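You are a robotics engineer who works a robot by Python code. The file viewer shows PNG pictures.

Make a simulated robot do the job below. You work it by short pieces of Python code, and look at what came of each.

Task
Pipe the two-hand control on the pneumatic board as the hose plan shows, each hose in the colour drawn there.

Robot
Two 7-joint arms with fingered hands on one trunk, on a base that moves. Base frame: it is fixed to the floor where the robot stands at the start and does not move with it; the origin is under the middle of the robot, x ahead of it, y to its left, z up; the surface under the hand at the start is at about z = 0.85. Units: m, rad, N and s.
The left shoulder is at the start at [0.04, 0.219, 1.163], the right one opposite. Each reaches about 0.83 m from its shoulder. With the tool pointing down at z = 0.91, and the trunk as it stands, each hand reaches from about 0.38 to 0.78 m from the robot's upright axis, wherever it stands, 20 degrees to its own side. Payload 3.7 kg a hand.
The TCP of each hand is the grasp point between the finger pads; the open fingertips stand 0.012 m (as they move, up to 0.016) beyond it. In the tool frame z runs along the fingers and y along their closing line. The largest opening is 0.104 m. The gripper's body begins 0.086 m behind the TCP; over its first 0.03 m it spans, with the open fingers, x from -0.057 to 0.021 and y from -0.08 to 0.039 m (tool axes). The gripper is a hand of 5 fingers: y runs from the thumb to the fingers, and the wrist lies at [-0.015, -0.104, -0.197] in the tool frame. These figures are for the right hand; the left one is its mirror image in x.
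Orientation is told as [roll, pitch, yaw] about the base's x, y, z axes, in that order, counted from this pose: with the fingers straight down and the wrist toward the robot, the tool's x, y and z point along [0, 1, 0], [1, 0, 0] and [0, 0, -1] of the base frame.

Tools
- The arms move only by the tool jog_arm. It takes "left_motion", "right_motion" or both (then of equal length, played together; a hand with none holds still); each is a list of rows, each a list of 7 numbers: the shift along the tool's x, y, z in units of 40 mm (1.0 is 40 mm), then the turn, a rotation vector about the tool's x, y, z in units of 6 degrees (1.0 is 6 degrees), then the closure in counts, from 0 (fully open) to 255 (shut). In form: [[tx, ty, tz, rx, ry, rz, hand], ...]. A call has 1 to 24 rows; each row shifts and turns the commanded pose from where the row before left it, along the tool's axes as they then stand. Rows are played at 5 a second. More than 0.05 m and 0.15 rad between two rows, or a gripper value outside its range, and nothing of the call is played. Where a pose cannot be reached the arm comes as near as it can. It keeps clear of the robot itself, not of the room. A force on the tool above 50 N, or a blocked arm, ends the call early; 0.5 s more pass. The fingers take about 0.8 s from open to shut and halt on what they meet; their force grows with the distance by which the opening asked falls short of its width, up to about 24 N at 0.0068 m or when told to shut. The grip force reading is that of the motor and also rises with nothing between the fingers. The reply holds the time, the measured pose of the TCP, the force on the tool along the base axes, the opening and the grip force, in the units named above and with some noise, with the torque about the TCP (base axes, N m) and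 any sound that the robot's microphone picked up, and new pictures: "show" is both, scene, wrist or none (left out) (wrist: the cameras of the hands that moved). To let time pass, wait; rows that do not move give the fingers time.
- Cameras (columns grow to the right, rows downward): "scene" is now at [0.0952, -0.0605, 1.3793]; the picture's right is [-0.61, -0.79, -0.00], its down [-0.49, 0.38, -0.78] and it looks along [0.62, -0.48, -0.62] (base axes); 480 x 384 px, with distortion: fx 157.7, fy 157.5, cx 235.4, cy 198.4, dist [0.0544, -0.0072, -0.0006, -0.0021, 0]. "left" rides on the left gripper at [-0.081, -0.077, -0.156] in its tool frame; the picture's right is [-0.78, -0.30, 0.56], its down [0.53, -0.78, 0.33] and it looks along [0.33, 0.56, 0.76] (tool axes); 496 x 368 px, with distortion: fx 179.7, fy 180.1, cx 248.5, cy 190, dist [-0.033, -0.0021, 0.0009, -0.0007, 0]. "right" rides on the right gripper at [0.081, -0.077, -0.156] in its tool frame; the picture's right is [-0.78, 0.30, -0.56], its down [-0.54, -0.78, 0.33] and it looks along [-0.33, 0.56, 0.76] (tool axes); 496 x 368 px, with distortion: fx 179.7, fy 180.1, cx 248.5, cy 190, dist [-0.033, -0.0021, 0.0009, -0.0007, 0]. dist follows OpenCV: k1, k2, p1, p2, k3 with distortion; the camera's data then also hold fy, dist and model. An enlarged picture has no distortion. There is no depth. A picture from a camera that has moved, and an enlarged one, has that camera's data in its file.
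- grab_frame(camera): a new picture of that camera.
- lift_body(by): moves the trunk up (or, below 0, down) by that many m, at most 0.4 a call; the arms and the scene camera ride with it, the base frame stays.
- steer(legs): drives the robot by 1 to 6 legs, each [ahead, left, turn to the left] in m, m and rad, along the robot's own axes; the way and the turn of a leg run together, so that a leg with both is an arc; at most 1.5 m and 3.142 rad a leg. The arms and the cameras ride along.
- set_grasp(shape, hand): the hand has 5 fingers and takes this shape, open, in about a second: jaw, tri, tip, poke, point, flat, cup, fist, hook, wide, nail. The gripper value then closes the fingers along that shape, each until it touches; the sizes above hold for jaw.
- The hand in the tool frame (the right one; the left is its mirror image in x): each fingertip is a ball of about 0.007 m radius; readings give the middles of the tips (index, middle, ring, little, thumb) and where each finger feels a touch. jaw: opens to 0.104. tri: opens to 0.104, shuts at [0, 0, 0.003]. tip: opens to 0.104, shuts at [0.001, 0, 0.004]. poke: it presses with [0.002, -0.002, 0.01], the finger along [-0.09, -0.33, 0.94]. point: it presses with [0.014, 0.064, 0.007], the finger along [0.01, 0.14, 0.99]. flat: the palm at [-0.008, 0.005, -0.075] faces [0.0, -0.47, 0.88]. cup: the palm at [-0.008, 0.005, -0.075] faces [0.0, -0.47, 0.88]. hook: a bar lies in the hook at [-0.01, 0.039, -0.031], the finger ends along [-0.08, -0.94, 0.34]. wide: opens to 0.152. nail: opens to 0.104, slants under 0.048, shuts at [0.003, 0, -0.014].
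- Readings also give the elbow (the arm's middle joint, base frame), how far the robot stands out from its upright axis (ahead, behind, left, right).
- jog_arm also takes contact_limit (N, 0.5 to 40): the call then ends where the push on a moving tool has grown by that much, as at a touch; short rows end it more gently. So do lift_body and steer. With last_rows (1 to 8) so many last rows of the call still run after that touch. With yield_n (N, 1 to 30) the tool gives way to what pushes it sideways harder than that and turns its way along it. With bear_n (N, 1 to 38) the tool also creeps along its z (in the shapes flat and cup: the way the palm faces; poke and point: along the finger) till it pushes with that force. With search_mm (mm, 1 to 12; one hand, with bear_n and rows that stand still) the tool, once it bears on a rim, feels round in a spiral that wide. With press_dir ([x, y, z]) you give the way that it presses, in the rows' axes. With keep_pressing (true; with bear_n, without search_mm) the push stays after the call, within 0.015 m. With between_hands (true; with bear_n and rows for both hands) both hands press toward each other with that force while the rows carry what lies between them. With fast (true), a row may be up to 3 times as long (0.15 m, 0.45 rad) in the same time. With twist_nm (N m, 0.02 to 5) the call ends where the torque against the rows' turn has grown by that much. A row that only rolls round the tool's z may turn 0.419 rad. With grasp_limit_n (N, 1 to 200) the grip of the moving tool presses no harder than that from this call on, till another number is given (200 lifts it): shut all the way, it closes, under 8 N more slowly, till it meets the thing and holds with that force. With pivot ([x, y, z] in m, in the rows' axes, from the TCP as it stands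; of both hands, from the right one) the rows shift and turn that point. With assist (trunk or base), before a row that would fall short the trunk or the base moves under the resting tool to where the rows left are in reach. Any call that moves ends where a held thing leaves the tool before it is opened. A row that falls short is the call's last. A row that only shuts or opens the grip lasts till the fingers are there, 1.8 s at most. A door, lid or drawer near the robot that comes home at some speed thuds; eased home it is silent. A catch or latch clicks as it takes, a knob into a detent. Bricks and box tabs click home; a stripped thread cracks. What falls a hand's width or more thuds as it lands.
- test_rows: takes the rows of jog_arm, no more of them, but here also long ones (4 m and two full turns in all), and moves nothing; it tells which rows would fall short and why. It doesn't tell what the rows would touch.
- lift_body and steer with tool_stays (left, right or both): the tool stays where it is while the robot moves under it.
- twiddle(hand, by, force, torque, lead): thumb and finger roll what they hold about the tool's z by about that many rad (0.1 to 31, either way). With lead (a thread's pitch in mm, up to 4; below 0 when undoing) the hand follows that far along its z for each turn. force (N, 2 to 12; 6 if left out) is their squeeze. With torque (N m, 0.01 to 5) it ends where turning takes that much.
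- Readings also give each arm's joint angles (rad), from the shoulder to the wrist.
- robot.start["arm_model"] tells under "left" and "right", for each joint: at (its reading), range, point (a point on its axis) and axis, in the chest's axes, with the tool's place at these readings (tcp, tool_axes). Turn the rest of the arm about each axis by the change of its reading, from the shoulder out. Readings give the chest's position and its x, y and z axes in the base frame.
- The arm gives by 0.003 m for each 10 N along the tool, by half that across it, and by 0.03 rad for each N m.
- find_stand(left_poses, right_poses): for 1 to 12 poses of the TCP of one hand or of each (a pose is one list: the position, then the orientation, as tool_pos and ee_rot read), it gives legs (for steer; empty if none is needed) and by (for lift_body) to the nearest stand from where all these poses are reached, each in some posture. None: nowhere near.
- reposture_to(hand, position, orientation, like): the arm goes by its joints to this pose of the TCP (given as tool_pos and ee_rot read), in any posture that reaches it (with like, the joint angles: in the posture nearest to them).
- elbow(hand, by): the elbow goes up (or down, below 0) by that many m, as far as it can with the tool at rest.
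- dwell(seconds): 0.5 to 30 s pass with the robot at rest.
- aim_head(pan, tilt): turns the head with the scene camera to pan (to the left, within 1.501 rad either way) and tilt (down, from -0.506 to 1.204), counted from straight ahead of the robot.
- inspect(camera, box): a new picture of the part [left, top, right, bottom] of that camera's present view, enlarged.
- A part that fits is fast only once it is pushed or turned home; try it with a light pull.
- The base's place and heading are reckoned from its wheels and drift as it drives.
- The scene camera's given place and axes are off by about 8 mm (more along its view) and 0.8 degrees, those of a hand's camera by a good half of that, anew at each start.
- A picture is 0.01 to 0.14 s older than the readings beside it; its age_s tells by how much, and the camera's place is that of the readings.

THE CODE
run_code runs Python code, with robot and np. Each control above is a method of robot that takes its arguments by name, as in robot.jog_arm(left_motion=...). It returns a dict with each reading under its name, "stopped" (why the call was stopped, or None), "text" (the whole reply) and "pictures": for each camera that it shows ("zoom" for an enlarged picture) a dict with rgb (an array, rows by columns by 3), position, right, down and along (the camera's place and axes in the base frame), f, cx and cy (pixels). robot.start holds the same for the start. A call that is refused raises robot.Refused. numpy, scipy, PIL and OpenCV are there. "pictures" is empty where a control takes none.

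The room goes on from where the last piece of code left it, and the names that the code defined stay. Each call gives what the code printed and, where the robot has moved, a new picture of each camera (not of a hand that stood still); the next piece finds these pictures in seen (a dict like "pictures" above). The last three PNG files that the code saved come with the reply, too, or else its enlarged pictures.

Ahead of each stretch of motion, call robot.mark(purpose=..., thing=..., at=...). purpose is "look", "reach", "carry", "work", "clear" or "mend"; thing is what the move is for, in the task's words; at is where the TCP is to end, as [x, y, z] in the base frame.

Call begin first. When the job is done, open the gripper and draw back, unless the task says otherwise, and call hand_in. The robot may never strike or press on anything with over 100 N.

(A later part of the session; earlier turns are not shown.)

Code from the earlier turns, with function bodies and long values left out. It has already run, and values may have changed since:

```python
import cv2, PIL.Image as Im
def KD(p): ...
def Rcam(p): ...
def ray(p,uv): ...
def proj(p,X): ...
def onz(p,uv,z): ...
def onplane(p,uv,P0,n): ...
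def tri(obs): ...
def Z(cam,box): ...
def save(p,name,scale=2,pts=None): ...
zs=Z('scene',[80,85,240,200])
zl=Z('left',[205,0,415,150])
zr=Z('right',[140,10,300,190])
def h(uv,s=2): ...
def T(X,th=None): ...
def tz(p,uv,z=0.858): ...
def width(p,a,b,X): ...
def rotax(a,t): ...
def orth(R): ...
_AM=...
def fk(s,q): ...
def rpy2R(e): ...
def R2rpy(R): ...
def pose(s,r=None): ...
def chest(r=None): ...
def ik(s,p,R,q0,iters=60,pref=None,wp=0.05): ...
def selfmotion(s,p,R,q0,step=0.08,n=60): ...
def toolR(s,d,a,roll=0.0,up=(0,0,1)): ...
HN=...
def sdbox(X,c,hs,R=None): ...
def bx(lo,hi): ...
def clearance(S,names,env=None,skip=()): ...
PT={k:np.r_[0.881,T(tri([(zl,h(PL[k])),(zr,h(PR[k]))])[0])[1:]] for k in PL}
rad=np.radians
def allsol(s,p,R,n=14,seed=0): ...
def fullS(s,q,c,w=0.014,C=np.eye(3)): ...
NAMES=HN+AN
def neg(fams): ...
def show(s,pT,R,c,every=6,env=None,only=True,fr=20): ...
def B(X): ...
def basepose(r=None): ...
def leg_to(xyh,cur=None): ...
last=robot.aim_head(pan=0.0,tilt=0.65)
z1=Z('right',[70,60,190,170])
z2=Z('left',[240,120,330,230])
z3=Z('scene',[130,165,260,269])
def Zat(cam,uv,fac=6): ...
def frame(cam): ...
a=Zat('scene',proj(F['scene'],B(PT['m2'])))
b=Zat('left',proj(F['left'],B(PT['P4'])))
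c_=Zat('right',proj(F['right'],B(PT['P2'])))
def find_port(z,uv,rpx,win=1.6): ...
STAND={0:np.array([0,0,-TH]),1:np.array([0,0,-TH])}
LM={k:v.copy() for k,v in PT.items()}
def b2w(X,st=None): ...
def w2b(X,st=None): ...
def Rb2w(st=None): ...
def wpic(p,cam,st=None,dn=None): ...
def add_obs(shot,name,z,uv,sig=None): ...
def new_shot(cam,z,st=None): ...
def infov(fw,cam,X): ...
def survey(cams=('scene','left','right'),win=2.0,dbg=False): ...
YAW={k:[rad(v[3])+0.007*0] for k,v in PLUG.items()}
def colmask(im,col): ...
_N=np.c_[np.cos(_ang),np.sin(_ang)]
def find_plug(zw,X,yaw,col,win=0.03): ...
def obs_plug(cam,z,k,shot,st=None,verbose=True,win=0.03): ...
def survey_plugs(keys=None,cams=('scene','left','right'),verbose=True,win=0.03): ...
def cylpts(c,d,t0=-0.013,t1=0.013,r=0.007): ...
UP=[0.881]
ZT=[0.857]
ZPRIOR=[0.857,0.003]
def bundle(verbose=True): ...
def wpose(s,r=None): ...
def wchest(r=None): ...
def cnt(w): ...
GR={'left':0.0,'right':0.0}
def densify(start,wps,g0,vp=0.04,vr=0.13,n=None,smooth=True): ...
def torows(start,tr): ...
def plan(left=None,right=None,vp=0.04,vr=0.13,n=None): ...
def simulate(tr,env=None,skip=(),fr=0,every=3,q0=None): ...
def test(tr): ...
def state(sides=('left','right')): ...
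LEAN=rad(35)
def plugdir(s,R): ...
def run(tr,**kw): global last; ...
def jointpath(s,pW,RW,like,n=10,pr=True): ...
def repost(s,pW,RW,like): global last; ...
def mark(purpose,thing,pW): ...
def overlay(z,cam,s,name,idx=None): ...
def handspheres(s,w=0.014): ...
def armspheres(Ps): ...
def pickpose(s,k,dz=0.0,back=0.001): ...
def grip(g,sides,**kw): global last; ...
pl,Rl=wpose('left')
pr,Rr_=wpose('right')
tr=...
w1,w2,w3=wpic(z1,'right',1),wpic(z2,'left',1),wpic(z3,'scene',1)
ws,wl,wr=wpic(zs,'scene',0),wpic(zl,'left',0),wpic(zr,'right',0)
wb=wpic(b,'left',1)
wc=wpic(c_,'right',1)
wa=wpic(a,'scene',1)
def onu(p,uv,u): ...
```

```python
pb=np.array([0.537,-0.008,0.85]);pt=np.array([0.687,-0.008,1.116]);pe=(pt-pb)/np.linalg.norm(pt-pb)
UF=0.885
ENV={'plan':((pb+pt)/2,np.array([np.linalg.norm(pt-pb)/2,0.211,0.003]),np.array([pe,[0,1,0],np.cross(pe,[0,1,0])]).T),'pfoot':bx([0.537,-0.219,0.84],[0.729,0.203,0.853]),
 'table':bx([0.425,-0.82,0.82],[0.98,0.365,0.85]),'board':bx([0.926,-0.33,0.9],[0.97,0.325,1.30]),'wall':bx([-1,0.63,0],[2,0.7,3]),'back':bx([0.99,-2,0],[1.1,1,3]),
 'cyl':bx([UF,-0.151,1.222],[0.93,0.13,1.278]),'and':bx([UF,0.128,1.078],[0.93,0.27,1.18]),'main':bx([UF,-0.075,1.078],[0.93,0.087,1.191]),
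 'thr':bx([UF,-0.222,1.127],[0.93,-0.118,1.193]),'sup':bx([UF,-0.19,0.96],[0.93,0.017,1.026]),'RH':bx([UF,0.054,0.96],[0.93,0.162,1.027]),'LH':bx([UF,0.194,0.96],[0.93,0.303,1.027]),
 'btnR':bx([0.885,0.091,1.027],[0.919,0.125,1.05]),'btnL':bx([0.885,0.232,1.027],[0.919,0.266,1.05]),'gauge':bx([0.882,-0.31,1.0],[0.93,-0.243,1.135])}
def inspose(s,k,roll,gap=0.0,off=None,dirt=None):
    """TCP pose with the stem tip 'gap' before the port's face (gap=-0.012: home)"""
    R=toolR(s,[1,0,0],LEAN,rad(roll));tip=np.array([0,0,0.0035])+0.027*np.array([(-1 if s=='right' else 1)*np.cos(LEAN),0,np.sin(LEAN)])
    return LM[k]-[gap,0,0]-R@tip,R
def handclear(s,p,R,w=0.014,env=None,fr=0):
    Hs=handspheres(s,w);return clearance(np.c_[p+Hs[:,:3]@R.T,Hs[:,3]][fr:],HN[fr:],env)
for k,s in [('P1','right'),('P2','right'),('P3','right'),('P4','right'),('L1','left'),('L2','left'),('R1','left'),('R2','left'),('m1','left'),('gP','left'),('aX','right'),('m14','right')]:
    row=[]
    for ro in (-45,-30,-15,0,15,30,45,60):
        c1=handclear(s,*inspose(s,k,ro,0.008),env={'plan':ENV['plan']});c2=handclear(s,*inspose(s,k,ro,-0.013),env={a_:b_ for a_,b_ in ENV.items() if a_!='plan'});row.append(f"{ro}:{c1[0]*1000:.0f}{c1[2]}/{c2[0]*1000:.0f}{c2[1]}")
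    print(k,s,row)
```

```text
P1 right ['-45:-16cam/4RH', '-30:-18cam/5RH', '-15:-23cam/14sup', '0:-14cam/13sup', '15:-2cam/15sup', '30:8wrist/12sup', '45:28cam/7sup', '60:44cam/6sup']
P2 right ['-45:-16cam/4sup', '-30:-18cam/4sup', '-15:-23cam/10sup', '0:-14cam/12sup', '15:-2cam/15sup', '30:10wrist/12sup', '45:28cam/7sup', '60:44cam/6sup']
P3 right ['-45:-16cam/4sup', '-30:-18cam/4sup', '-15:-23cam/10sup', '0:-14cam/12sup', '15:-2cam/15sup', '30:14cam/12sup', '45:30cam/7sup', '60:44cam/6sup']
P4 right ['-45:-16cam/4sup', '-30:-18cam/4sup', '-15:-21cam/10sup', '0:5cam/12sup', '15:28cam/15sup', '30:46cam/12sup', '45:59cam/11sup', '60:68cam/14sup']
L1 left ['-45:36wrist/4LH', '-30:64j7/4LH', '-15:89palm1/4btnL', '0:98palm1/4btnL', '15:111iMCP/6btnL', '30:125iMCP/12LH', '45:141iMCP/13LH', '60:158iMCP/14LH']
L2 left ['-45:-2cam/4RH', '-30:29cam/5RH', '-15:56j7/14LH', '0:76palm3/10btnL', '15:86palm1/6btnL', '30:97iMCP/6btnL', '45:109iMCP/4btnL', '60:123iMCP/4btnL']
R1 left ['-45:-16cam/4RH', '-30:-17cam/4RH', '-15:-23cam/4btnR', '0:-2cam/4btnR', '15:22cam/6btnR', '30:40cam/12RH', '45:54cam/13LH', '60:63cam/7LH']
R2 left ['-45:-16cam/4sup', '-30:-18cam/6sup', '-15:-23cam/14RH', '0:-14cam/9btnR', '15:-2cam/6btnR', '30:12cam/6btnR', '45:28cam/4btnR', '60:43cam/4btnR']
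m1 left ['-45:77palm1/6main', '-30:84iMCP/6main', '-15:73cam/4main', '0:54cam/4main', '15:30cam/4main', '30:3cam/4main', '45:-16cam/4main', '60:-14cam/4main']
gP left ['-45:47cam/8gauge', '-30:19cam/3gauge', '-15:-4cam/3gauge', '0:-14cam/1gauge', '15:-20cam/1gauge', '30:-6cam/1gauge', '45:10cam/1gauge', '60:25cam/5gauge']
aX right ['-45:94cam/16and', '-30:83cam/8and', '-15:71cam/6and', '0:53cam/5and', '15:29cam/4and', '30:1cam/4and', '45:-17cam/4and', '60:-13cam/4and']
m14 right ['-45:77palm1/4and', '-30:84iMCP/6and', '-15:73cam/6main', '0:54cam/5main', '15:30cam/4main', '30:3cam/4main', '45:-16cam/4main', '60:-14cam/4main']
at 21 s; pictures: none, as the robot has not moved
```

```python
def famil(s,pW,RW,c,q0):
    q,e=ik(s,pW-c,RW,q0,150)
    if e>1e-3:
        fs=neg(allsol(s,pW-c,RW,12))
        if not fs: return []
        return max(fs,key=len)
    return selfmotion(s,pW-c,RW,q,0.12,30)
def margin(s,q): lim=_AM[s]['lim'];return np.minimum(q-lim[:,0],lim[:,1]-q).min()
for ub,vb in [(0.22,-0.12),(0.22,-0.2),(0.28,-0.12),(0.28,-0.2),(0.28,-0.27)]:
    c=np.array([ub,vb,1.222]);print('stand',ub,vb)
    for s,k,ro,q0 in [('right','P1',50,[0.8,0.3,-1,1.4,2,-0.4,-1.6]),('left','L1',30,[0.8,0.8,-0.4,1.1,1.9,-1.3,-1.9])]:
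        f=famil(s,*inspose(s,k,ro,-0.005),c,q0)
        for q in f[::5]:
            S,Ps=fullS(s,q,c);print('  ',k,np.round(q,2),'el',np.round(Ps[3],2),clearance(S[22:],NAMES[22:]),clearance(S[25:],NAMES[25:]))
```

```text
stand 0.22 -0.12
   P1 [ 0.95  0.22 -1.12  1.05  2.76 -0.4  -2.23] el [ 0.52 -0.39  1.05] (0.0154, 'plan', 'fore') (0.0154, 'plan', 'fore')
   P1 [ 0.85  0.15 -0.87  1.05  2.3  -0.47 -1.97] el [ 0.5  -0.37  1.02] (0.0113, 'plan', 'fore') (0.0113, 'plan', 'fore')
   P1 [ 0.74  0.03 -0.56  1.05  1.87 -0.63 -1.81] el [ 0.49 -0.34  1.  ] (0.0013, 'plan', 'fore') (0.0013, 'plan', 'fore')
   P1 [ 0.66 -0.15 -0.21  1.05  1.49 -0.84 -1.77] el [ 0.47 -0.28  0.99] (-0.0211, 'plan', 'fore') (-0.0211, 'plan', 'fore')
   P1 [ 0.66 -0.36  0.18  1.05  1.16 -1.06 -1.84] el [ 0.46 -0.23  1.  ] (-0.0451, 'plan', 'fore') (-0.0451, 'plan', 'fore')
stand 0.22 -0.2
   P1 [ 0.98 -0.01 -1.11  0.85  2.75 -0.37 -2.3 ] el [ 0.53 -0.4   1.05] (0.0181, 'plan', 'fore') (0.0181, 'plan', 'fore')
   P1 [ 0.89 -0.07 -0.86  0.85  2.28 -0.44 -2.05] el [ 0.51 -0.38  1.03] (0.0139, 'plan', 'fore') (0.0139, 'plan', 'fore')
   P1 [ 0.8  -0.17 -0.55  0.85  1.83 -0.57 -1.91] el [ 0.49 -0.35  1.02] (0.0063, 'plan', 'fore') (0.0063, 'plan', 'fore')
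   P1 [ 0.74 -0.33 -0.17  0.85  1.44 -0.75 -1.89] el [ 0.47 -0.31  1.01] (-0.0096, 'plan', 'fore') (-0.0096, 'plan', 'fore')
stand 0.28 -0.12
   P1 [ 0.86  0.35 -1.16  1.39  2.75 -0.2  -2.22] el [ 0.56 -0.43  1.03] (0.0319, 'plan', 'fore') (0.0319, 'plan', 'fore')
   P1 [ 0.78  0.31 -1.02  1.39  2.3  -0.26 -1.87] el [ 0.54 -0.42  1.01] (0.0291, 'plan', 'fore') (0.0291, 'plan', 'fore')
   P1 [ 0.65  0.21 -0.78  1.39  1.87 -0.41 -1.62] el [ 0.52 -0.39  0.98] (0.0226, 'plan', 'fore') (0.0226, 'plan', 'fore')
   P1 [ 0.51  0.02 -0.46  1.39  1.52 -0.66 -1.55] el [ 0.49 -0.33  0.96] (0.0034, 'plan', 'fore') (0.0034, 'plan', 'fore')
   P1 [ 0.44 -0.24 -0.11  1.39  1.24 -0.95 -1.63] el [ 0.47 -0.26  0.95] (-0.0291, 'plan', 'fore') (-0.0291, 'plan', 'fore')
   L1 [ 0.92  0.39  0.83  0.84  0.89 -1.97 -2.06] el [0.56 0.24 1.06] (0.0235, 'plan', 'elbow') (0.0235, 'plan', 'elbow')
   L1 [ 0.81  0.52  0.48  0.84  1.31 -1.81 -1.98] el [0.53 0.27 1.05] (0.0564, 'plan', 'elbow') (0.0564, 'plan', 'elbow')
   L1 [ 0.75  0.68  0.11  0.84  1.71 -1.63 -1.97] el [0.5  0.3  1.06] (0.0995, 'plan', 'elbow') (0.0995, 'plan', 'elbow')
   L1 [ 0.77  0.84 -0.29  0.84  2.09 -1.47 -2.02] el [0.48 0.33 1.08] (0.1264, 'wall', 'wrist') (0.1405, 'plan', 'elbow')
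   L1 [ 0.88  0.97 -0.72  0.84  2.44 -1.35 -2.12] el [0.48 0.36 1.11] (0.1264, 'wall', 'wrist') (0.1507, 'wall', 'fore')
   L1 [ 1.06  1.04 -1.16  0.84  2.76 -1.28 -2.24] el [0.48 0.37 1.14] (0.1264, 'wall', 'wrist') (0.1491, 'wall', 'fore')
stand 0.28 -0.2
   P1 [ 0.9   0.14 -1.19  1.23  2.79 -0.14 -2.31] el [ 0.57 -0.44  1.03] (0.0373, 'plan', 'fore') (0.0373, 'plan', 'fore')
   P1 [ 0.84  0.11 -1.09  1.23  2.33 -0.18 -1.94] el [ 0.56 -0.43  1.02] (0.0353, 'plan', 'fore') (0.0353, 'plan', 'fore')
   P1 [ 0.74  0.04 -0.9   1.23  1.88 -0.29 -1.65] el [ 0.54 -0.42  1.  ] (0.0301, 'plan', 'fore') (0.0301, 'plan', 'fore')
   P1 [ 0.59 -0.11 -0.58  1.23  1.5  -0.52 -1.58] el [ 0.51 -0.37  0.97] (0.0176, 'plan', 'fore') (0.0176, 'plan', 'fore')
   P1 [ 0.49 -0.35 -0.22  1.23  1.21 -0.79 -1.67] el [ 0.48 -0.31  0.97] (-0.011, 'plan', 'fore') (-0.011, 'plan', 'fore')
stand 0.28 -0.27
   P1 [ 0.91 -0.08 -1.16  1.01  2.79 -0.14 -2.38] el [ 0.57 -0.44  1.04] (0.0371, 'plan', 'fore') (0.0371, 'plan', 'fore')
   P1 [ 0.85 -0.11 -1.05  1.01  2.33 -0.18 -2.03] el [ 0.56 -0.43  1.02] (0.0347, 'plan', 'fore') (0.0347, 'plan', 'fore')
   P1 [ 0.76 -0.18 -0.85  1.01  1.86 -0.29 -1.77] el [ 0.54 -0.42  1.01] (0.029, 'plan', 'fore') (0.029, 'plan', 'fore')
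   P1 [ 0.63 -0.33 -0.52  1.01  1.46 -0.49 -1.72] el [ 0.51 -0.38  0.99] (0.0166, 'plan', 'fore') (0.0166, 'plan', 'fore')
at 21 s; pictures: none, as the robot has not moved
```

```python
f=wpic(frame('right'),'right');z=Zat('right',proj(f,LM['Jl']),5);zw=wpic(z,'right')
X,yw,e1,e2=find_plug(zw,LM['Jl'],np.median(YAW['Jl']),'r');print(X,np.degrees(yw),e1,e2)
PARTS={'body':(-0.013,0.013,0.007),'stem':(0.013,0.026,0.003),'rel':(-0.021,-0.013,0.004)}
def drawplug(im,zw,c,d,s=2,col=(0,255,0)):
    d=d/np.linalg.norm(d);e1=np.cross(d,[0.1,0.2,1]);e1/=np.linalg.norm(e1);e2=np.cross(d,e1);ring=(np.outer(_N[:,0],e1)+np.outer(_N[:,1],e2))
    for n,(t0,t1,r_) in PARTS.items():
        uv=(proj(zw,np.vstack([c+t0*d+r_*ring,c+t1*d+r_*ring]))+.5)*s-.5
        cv2.polylines(im,[(cv2.convexHull((uv*16).astype(np.int32)))],True,col,1,cv2.LINE_AA,4)
    return im
def up2(z,s=2): return cv2.resize(z['rgb'],None,fx=s,fy=s,interpolation=cv2.INTER_CUBIC)
Im.fromarray(drawplug(up2(z),zw,X,np.array([np.cos(yw),np.sin(yw),0]))).save('a.png')
for s,n in (('right','b.png'),('left','c.png')):
    z=Zat(s,(248,222),6);zw=wpic(z,s);p,R=wpose(s)
    Im.fromarray(drawplug(up2(z),zw,p+R@[0,0,0.0045]+0.001*plugdir(s,R),plugdir(s,R))).save(n)
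```

```text
[ 0.5886 -0.3154  0.8573] 81.6463641501246 0.00015610596323943025 2.4208624361851824e-05
at 21 s; pictures: a.png, b.png, c.png
```

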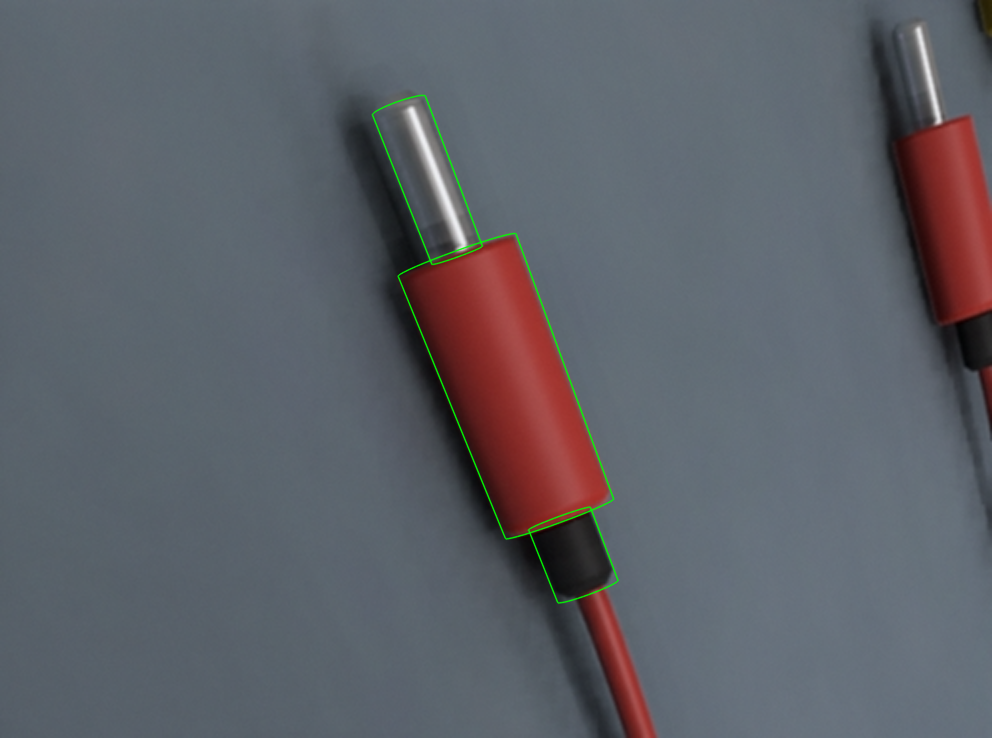

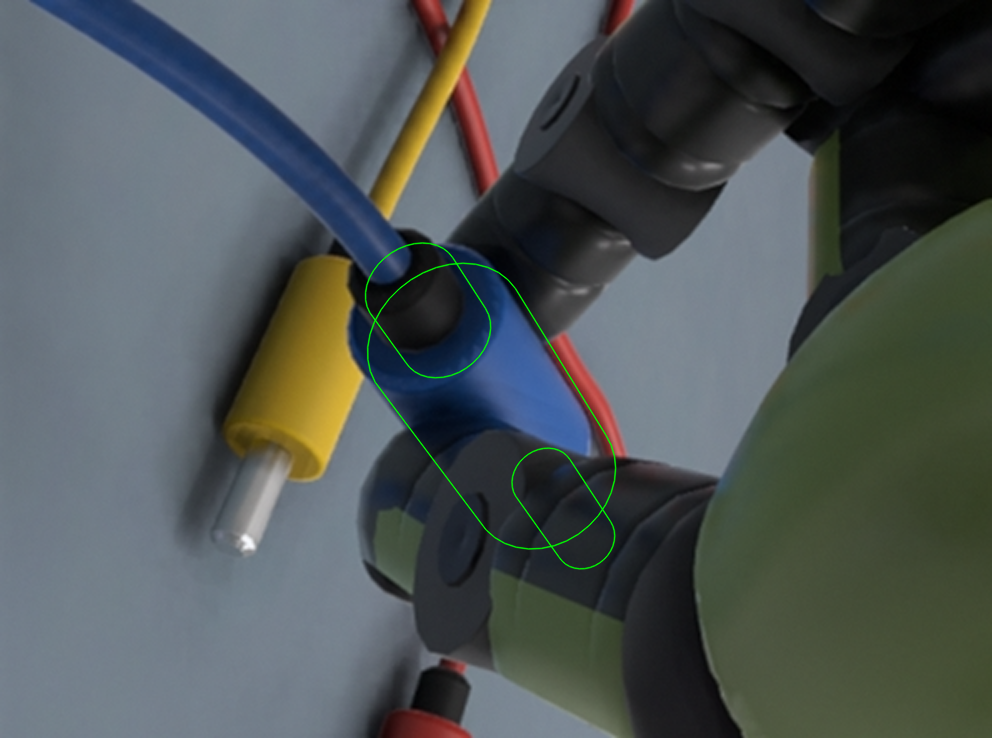

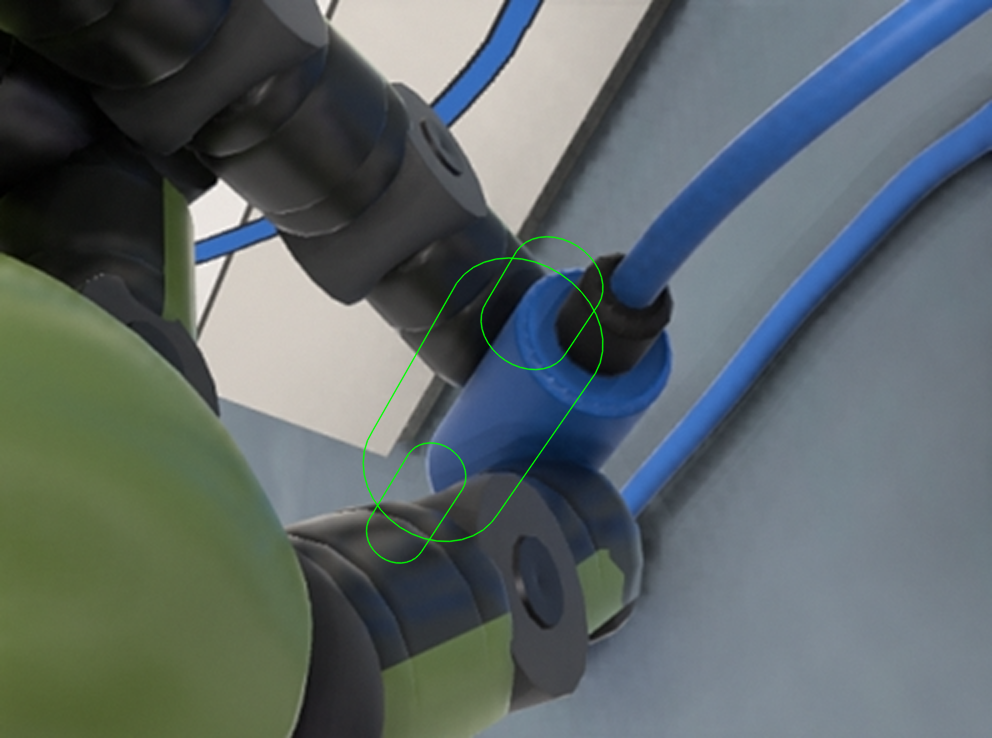

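```python
def yawd(deg): return np.array([np.cos(rad(deg)),np.sin(rad(deg)),0])
def HR(s,yaw,roll=0): return toolR(s,yawd(yaw),LEAN,rad(roll))
tr=plan(left=[([0.465,0.02,1.08],HR('left',55,0)),([0.478,0.03,1.30],HR('left',0,20))],
        right=[([0.47,-0.375,1.08],HR('right',-55,10)),([0.478,-0.284,1.30],HR('right',0,40))])
print(len(tr['left']));simulate(tr);test(tr)
```

```text
16
  left 0 [ 1.67  0.59 -2.12  2.03  0.68 -1.59  1.36] el [0.3  0.19 1.24] e 0.0 (0.0743, 'table', 'ttip')
  left 3 [ 1.91  0.77 -2.09  2.22  0.72 -1.39  1.04] el [0.25 0.23 1.29] e 0.0 (0.1235, 'plan', 'mPIP')
  left 6 [ 2.13  0.99 -2.03  2.26  0.94 -1.1   0.57] el [0.19 0.28 1.31] e 0.0 (0.1675, 'plan', 'itip')
  left 9 [ 2.27  1.18 -1.98  2.16  1.39 -0.81 -0.04] el [0.13 0.31 1.3 ] e 0.0 (0.2011, 'plan', 'itip')
  left 12 [ 2.27  1.23 -1.84  1.92  2.06 -0.8  -0.8 ] el [0.12 0.31 1.3 ] e 0.0 (0.2355, 'plan', 'itip')
  left 15 [ 2.2   1.18 -1.71  1.68  2.44 -0.97 -1.21] el [0.14 0.31 1.3 ] e 0.0 (0.2593, 'wall', 'elbow')
left worst (0.0743, 'table', 'ttip', 0)
  right 0 [ 1.28  0.74 -1.64  2.03  0.43 -1.73  1.05] el [ 0.27 -0.62  1.15] e 0.0 (0.0736, 'table', 'ttip')
  right 3 [ 1.43  0.84 -1.58  2.26  0.48 -1.6   0.86] el [ 0.26 -0.64  1.19] e 0.0 (0.1598, 'table', 'ttip')
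  right 6 [ 1.56  0.97 -1.45  2.35  0.66 -1.31  0.64] el [ 0.23 -0.67  1.22] e 0.0 (0.2117, 'plan', 'mPIP')
  right 9 [ 1.63  1.1  -1.34  2.29  0.94 -0.9   0.38] el [ 0.2  -0.69  1.24] e 0.0 (0.2281, 'plan', 'itip')
  right 12 [ 1.7   1.12 -1.3   2.12  1.48 -0.57 -0.13] el [ 0.19 -0.69  1.25] e 0.0 (0.2489, 'plan', 'itip')
  right 15 [ 1.63  1.04 -1.16  1.94  2.02 -0.54 -0.68] el [ 0.21 -0.68  1.24] e 0.0 (0.2707, 'plan', 'ttip')
right worst (0.0736, 'table', 'ttip', 0)
every row is in reach
left fingertips at the last pose, as now bent (base frame): [[0.462, -0.127, 1.299], [0.444, -0.088, 1.348], [0.456, -0.083, 1.361], [0.464, -0.081, 1.371], [0.469, -0.106, 1.292]]
right fingertips at the last pose, as now bent (base frame): [[0.377, -0.404, 1.305], [0.337, -0.441, 1.339], [0.343, -0.455, 1.349], [0.346, -0.464, 1.358], [0.372, -0.422, 1.291]]
at 21 s; pictures: scene
```

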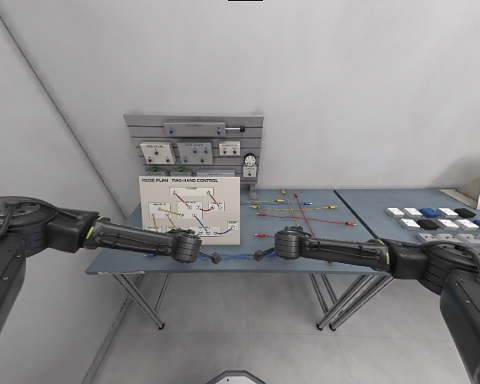

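```python
run(tr);state()
save(Zat('right',(248,222),6),'a.png');save(Zat('left',(248,222),6),'b.png')
```

```text
STOPPED stopped in row 15 (right hand): the held thing left the tool; the commanded pose is now the measured one
left p [0.4762 0.0291 1.2596] d [ 0.9846  0.1738 -0.0209] F [ 0.4 -0.7  0. ] w 0.0049 gf 21.8 
   q [ 2.21  1.23 -1.77  1.86  2.16 -0.83 -0.92] el [0.123 0.313 1.294] (0.252, 'wall', 'elbow')
right p [ 0.4763 -0.2996  1.2629] d [ 0.9847 -0.1702 -0.0369] F [-0.9  0.1  1.1] w 0.0 gf 11.1 
   q [ 1.7   1.09 -1.27  2.08  1.59 -0.55 -0.23] el [ 0.195 -0.69   1.251] (0.3587, 'plan', 'flange')
t 24.8 chest [-0.0119 -0.2028  1.2234] stopped stopped in row 15 (right hand): the held thing left the tool; the commanded pose is now the measured one {'left_touch': [[-0.001, 0.0061, 0.0058], None, None, None, [-0.0018, -0.0071, 0.0035]]}
at 26 s; pictures: scene, right, left, a.png, b.png
```

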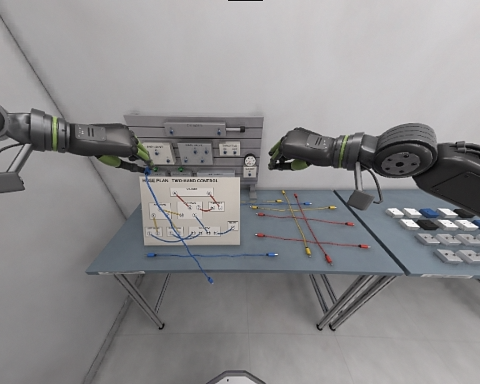

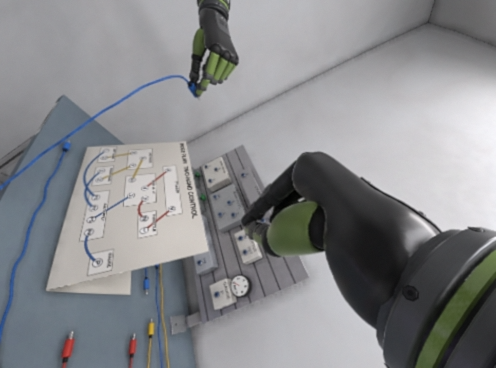

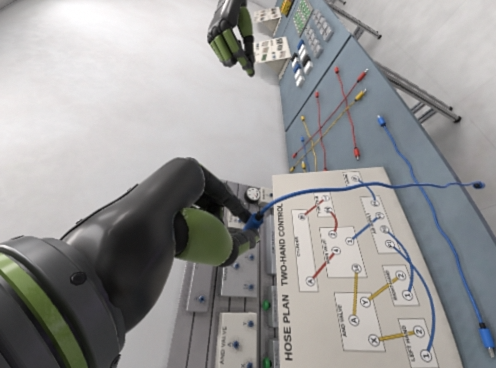

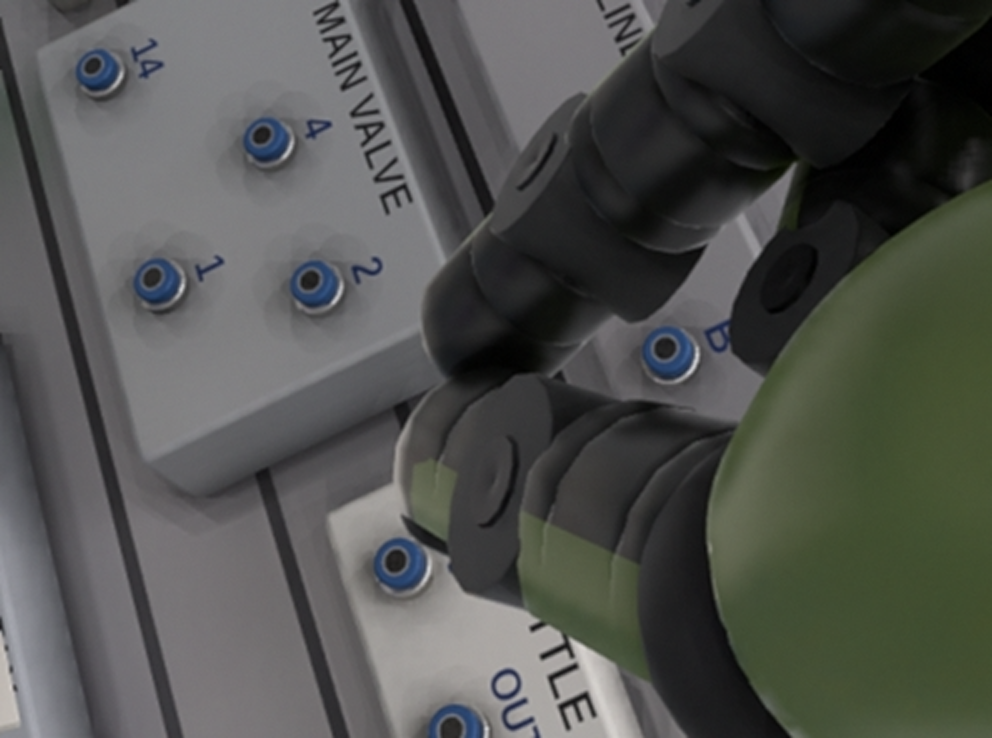

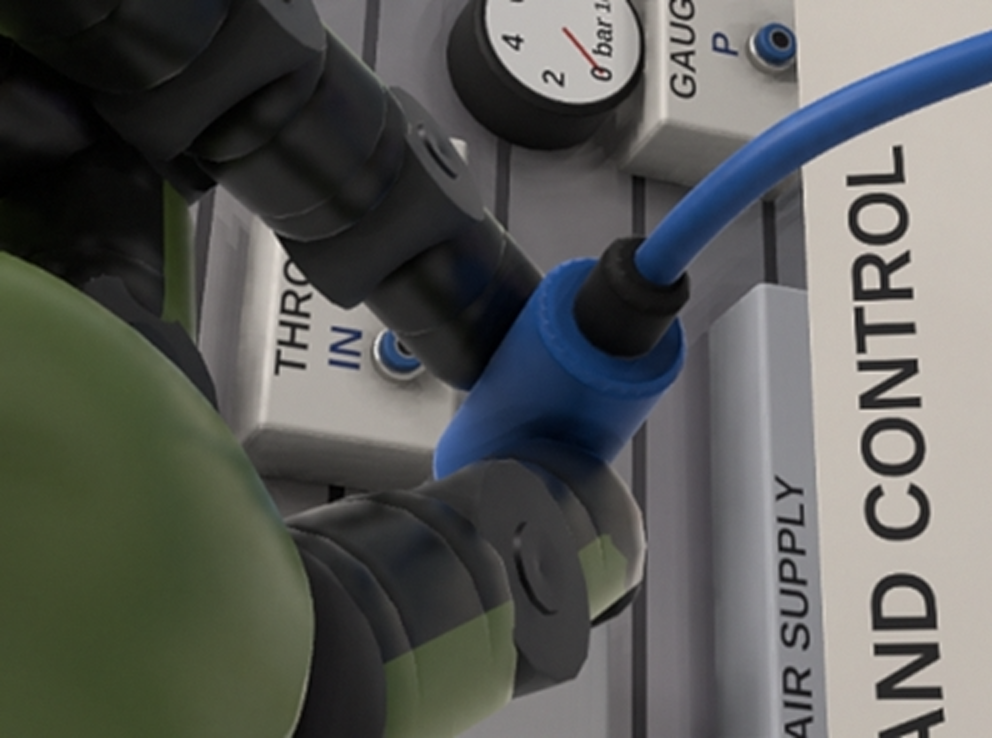

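```python
print(last['text'])
z1=Z('scene',[120,150,280,300]);z2=Z('left',[380,120,496,240]);z3=Z('right',[150,20,260,120])
save(z1,'a.png');save(z2,'b.png');save(z3,'c.png')
```

```text
t: 24.8
left_tool_pos: [0.4616, -0.1152, 1.2596]
left_ee_rot: [0.589, -0.294, -1.687]
left_contact_force: [0.2, -0.8, 0.0]
left_torque: [-0.01, 0.02, -0.02]
left_grip_width: 0.0049
left_gripper_force: 21.8
left_shape: tip
left_fingertips: [[-0.0001, 0.0104, 0.0042], [0.0077, -0.0023, -0.0594], [0.0248, -0.0048, -0.0652], [0.0378, -0.0053, -0.0692], [-0.0015, -0.0108, 0.0029]]
left_touch: [[-0.001, 0.0061, 0.0058], -, -, -, [-0.0018, -0.0071, 0.0035]]
left_joint angles: [2.21, 1.232, -1.768, 1.859, 2.159, -0.833, -0.922]
left_elbow: [0.2047, 0.2578, 1.2959]
right_tool_pos: [0.3654, -0.4296, 1.2629]
right_ee_rot: [-0.566, -0.603, 1.077]
right_contact_force: [-0.8, 0.3, 1.1]
right_torque: [-0.03, 0.01, 0.01]
right_grip_width: 0.0
right_gripper_force: 11.1
right_shape: tip
right_fingertips: [[0.0018, 0.0062, 0.0044], [-0.0093, -0.0031, -0.0485], [-0.0254, -0.0071, -0.0554], [-0.036, -0.0078, -0.0618], [-0.001, -0.0068, 0.0032]]
right_joint angles: [1.695, 1.089, -1.274, 2.077, 1.587, -0.552, -0.234]
right_elbow: [-0.0224, -0.723, 1.2519]
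left joints allow a turn about the tool's z of: [2.618, -3.142]
right joints allow a turn about the tool's z of: [0.0, -3.142]
trunk travel left (down, up): [-0.463, 0.009]
robot x, y, heading: [-0.0735, -0.1928, -0.281]
stands out: [0.516, 0.297, 0.58, 0.562]
chest position: [-0.073, -0.194, 1.2234]
chest axes: [[0.9594, -0.2821, -0.0012], [0.2821, 0.9594, -0.0001], [0.0012, -0.0002, 1.0]]
head pan, tilt: [0.0, 0.649]
heard: thud
stopped in row 15 (right hand): the held thing left the tool; the commanded pose is now the measured one
at 28 s; pictures: a.png, b.png, c.png
```

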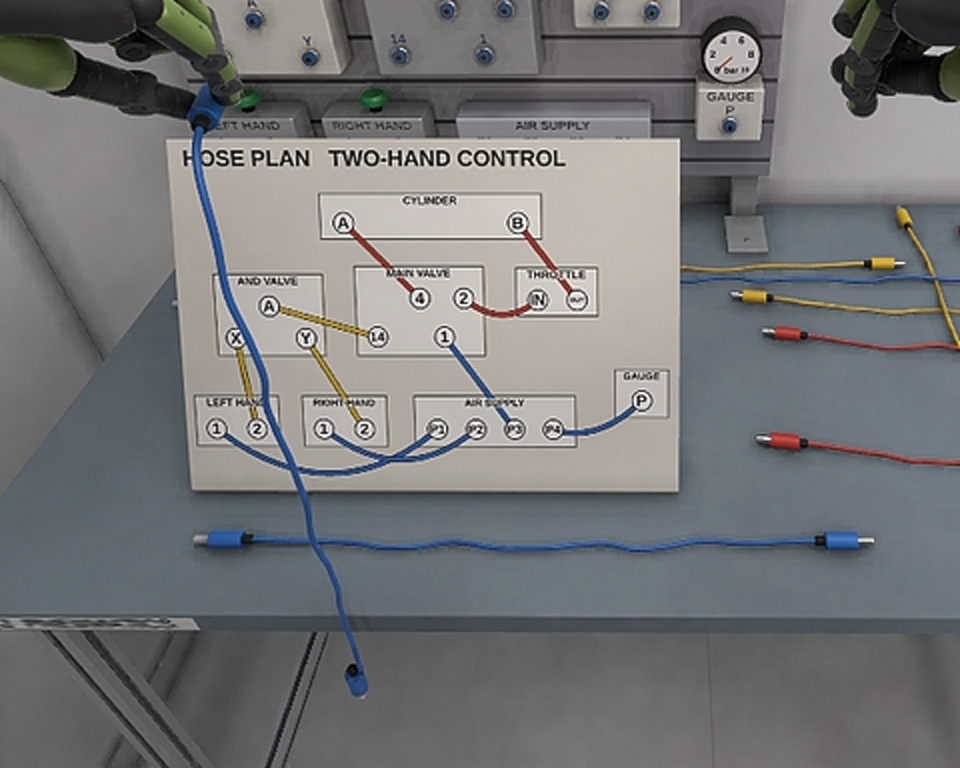

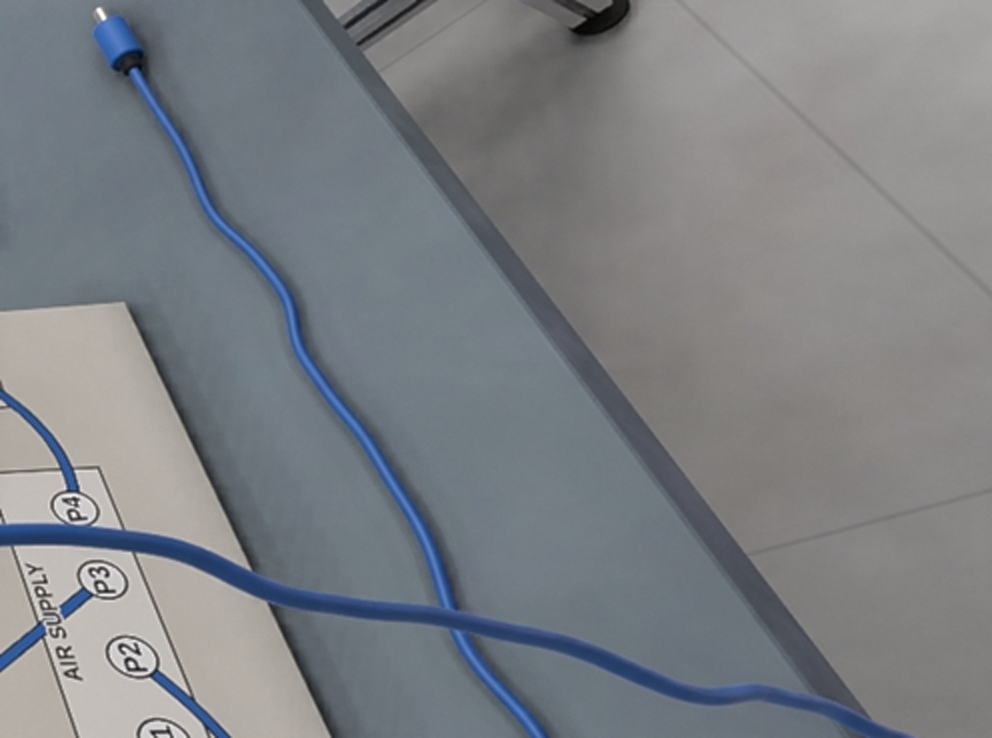

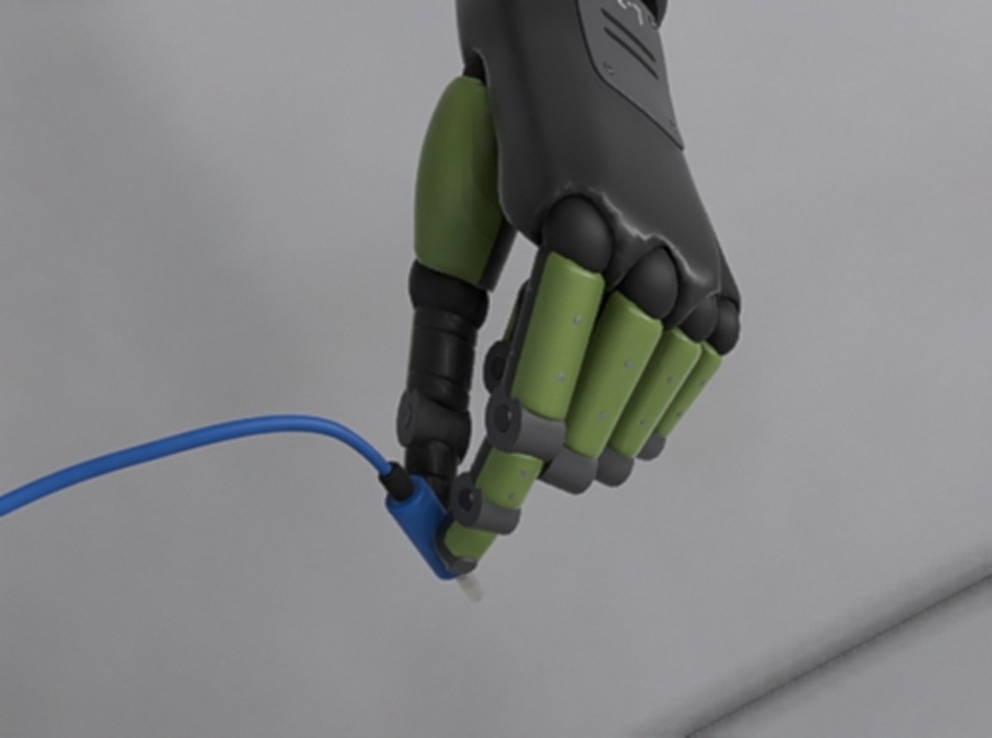

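```python
save(Zat('left',(248,222),6),'a.png');save(Z('scene',[120,150,280,300]),'b.png')
r=robot.grab_frame(camera='scene');print(r.keys(),r['text'])
```

```text
dict_keys(['stopped', 'text', 'taken', 'pictures']) taken
at 31 s; pictures: a.png, b.png
```

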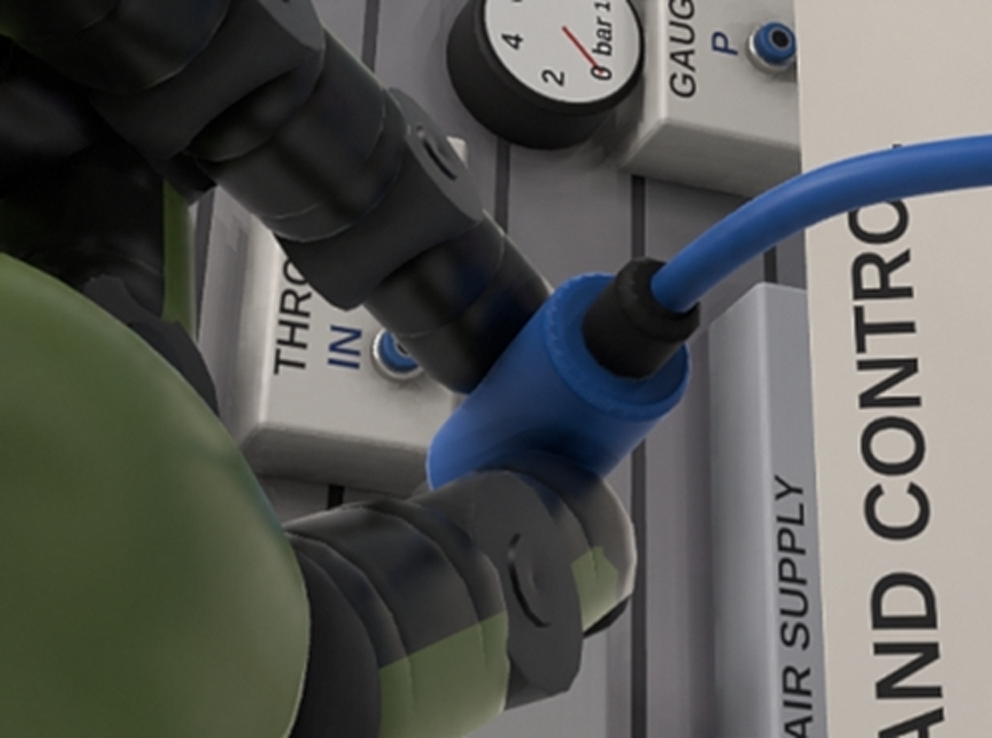

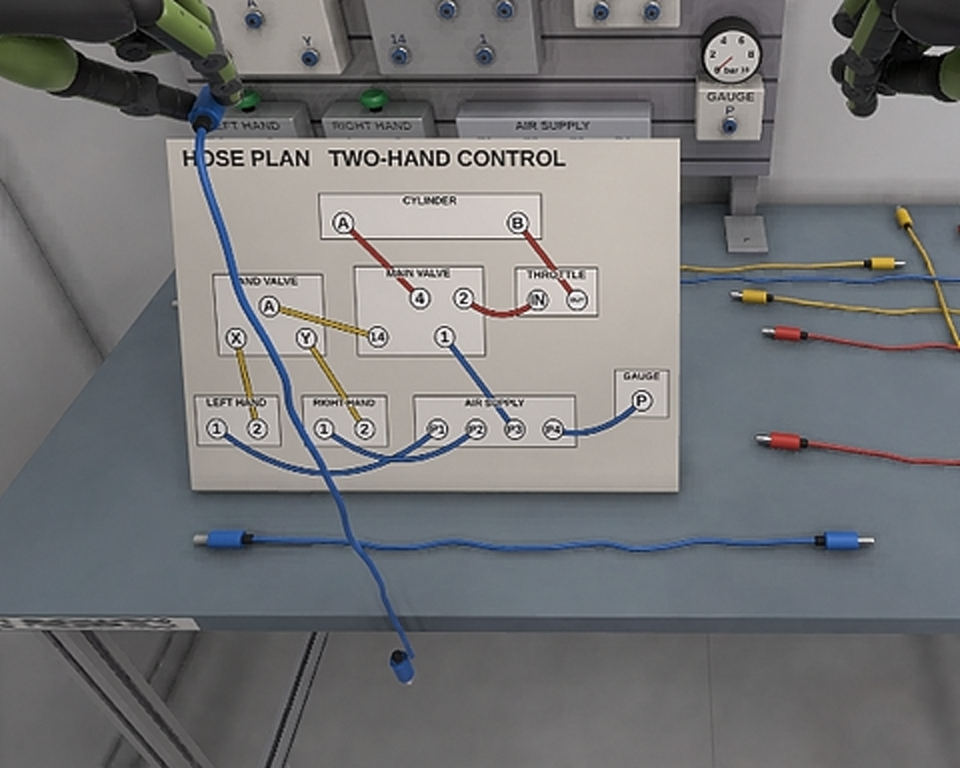

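```python
pl,Rl=wpose('left');pr,Rr_=wpose('right')
mark('mend','blue hose',pl+[0,0,0.12])
tr=plan(left=[(pl+[0,0,0.12],Rl)],right=[(np.array([0.47,-0.40,1.12]),HR('right',-60,10),cnt(0.03))],n=10)
run(tr,grasp_limit_n=10);state()
import time
pics=[]
for i in range(8):
    pics.append((frame('scene'),frame('left')));time.sleep(0.15)
save(Zat('left',(248,222),6),'a.png')
save(np.min([p[0]['rgb'][120:300,120:300] for p in pics],0),'b.png',4);save(np.min([p[1]['rgb'] for p in pics],0),'c.png',2)
```

```text
left p [0.4778 0.0291 1.3792] d [ 0.9848  0.1722 -0.0228] F [-0.7  0.1  0.3] w 0.0068 gf 4.6 
   q [ 2.34  1.04 -1.64  1.56  2.24 -1.09 -0.87] el [0.15  0.284 1.345] (0.2806, 'wall', 'elbow')
right p [ 0.4707 -0.3985  1.1197] d [ 0.4989 -0.8666 -0.0009] F [-0.5  0.7 -0.9] w 0.0284 gf 0.1 
   q [ 1.68  0.93 -1.51  2.32  0.72 -1.51  0.72] el [ 0.237 -0.661  1.248] (0.3205, 'plan', 'flange')
t 33.7 chest [-0.0112 -0.2035  1.2237] stopped None {'left_touch': [[-0.0012, 0.0065, 0.0062], None, None, None, [-0.0014, -0.0062, 0.0047]]}
at 35 s; pictures: scene, right, left, a.png, b.png, c.png
```

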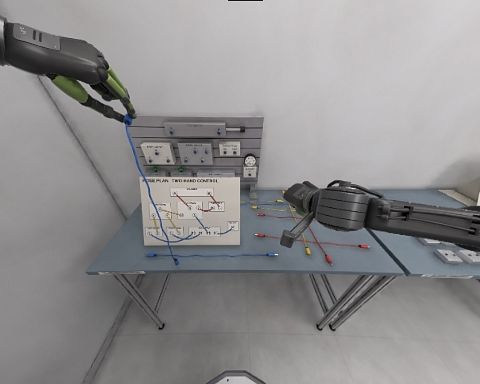

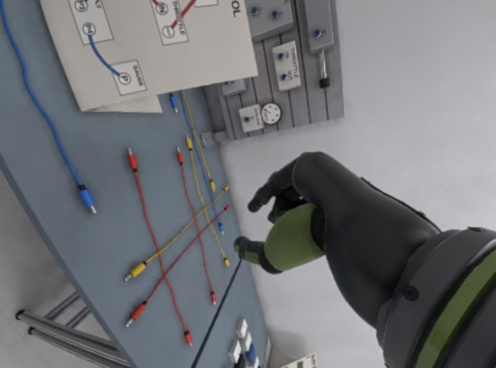

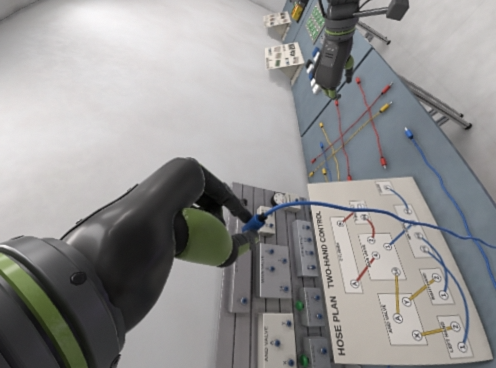

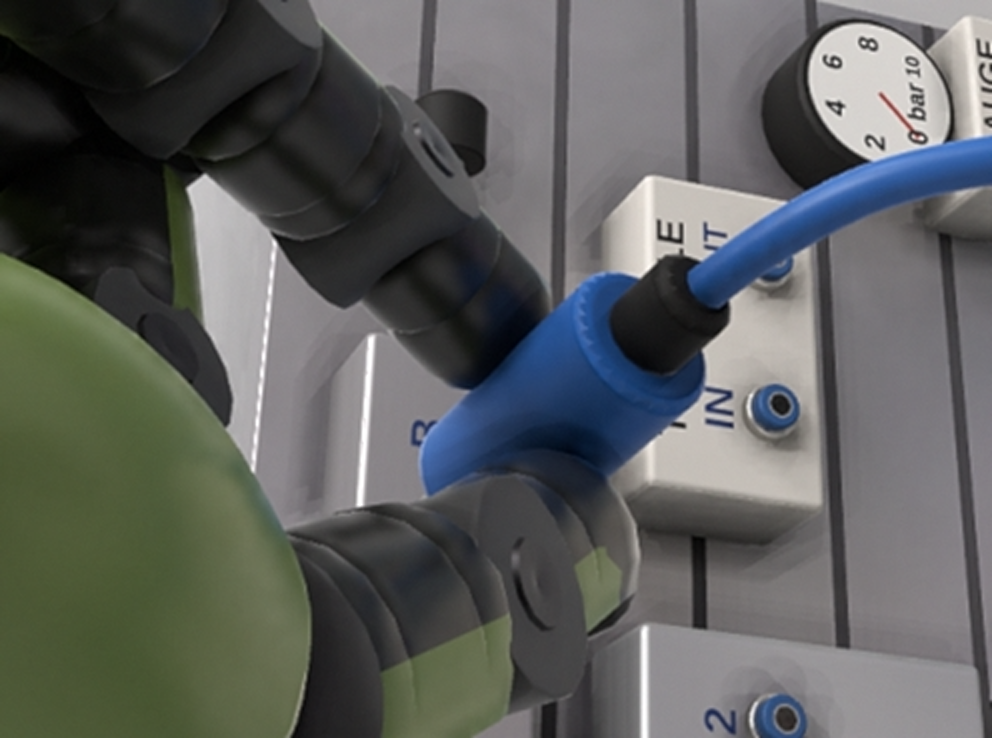

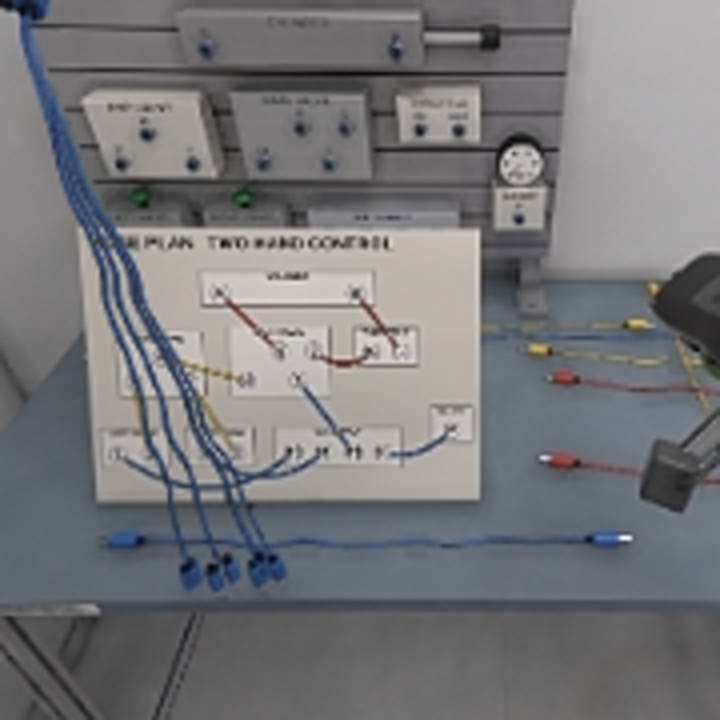

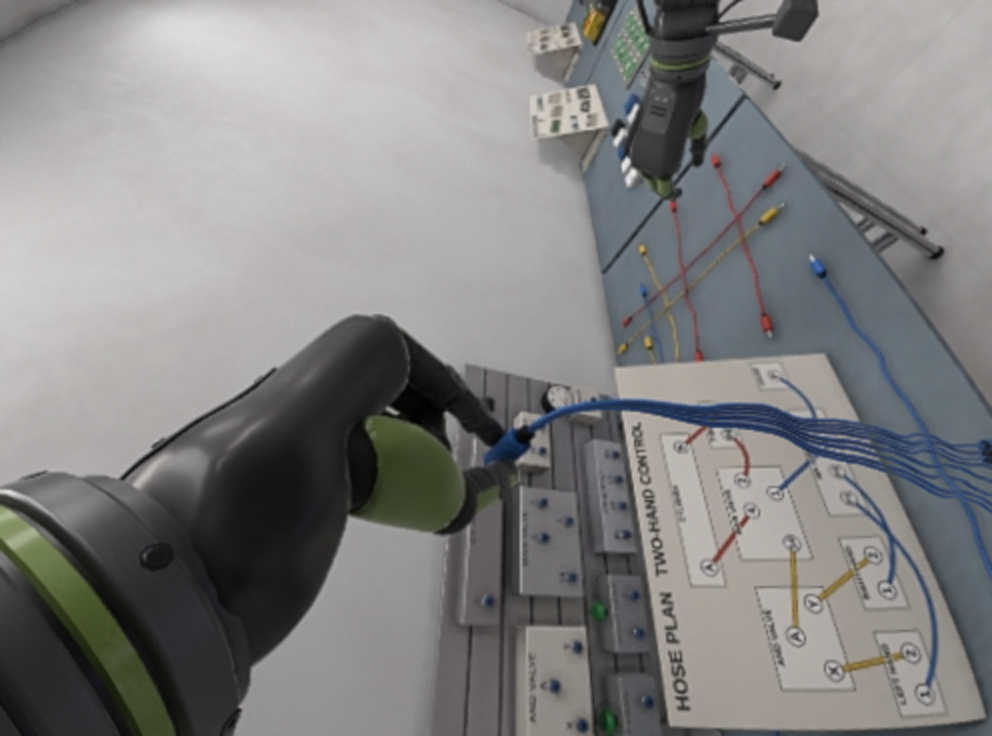

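```python
ws_=wpic(pics[0][0],'scene');wl_=wpic(pics[0][1],'left')
for uvs in [(177,262.5),(175,255),(170,240)]:
    print([ (tri([(ws_,uvs),(wl_,u2)])) for u2 in [(505,242),(490,238),(460,229),(430,220)]])
```

```text
[(array([0.4284, 0.0127, 0.9058]), [0.005, 0.005]), (array([0.4339, 0.0064, 0.9137]), [0.0149, 0.0149]), (array([ 0.4381, -0.0081,  0.9447]), [0.0352, 0.0352]), (array([ 0.4347, -0.0229,  0.9921]), [0.0556, 0.0556])]
[(array([0.4253, 0.0152, 0.9466]), [0.0023, 0.0023]), (array([0.4314, 0.0095, 0.9512]), [0.0069, 0.0069]), (array([ 0.4379, -0.0038,  0.9737]), [0.0261, 0.0261]), (array([ 0.4375, -0.0179,  1.0112]), [0.046, 0.046])]
[(array([0.4167, 0.0201, 1.0254]), [0.0144, 0.0144]), (array([0.4233, 0.0157, 1.0262]), [0.0065, 0.0065]), (array([0.4327, 0.0046, 1.0368]), [0.0103, 0.0103]), (array([ 0.4372, -0.0076,  1.0589]), [0.0283, 0.0283])]
at 35 s; pictures: none, as the robot has not moved
```

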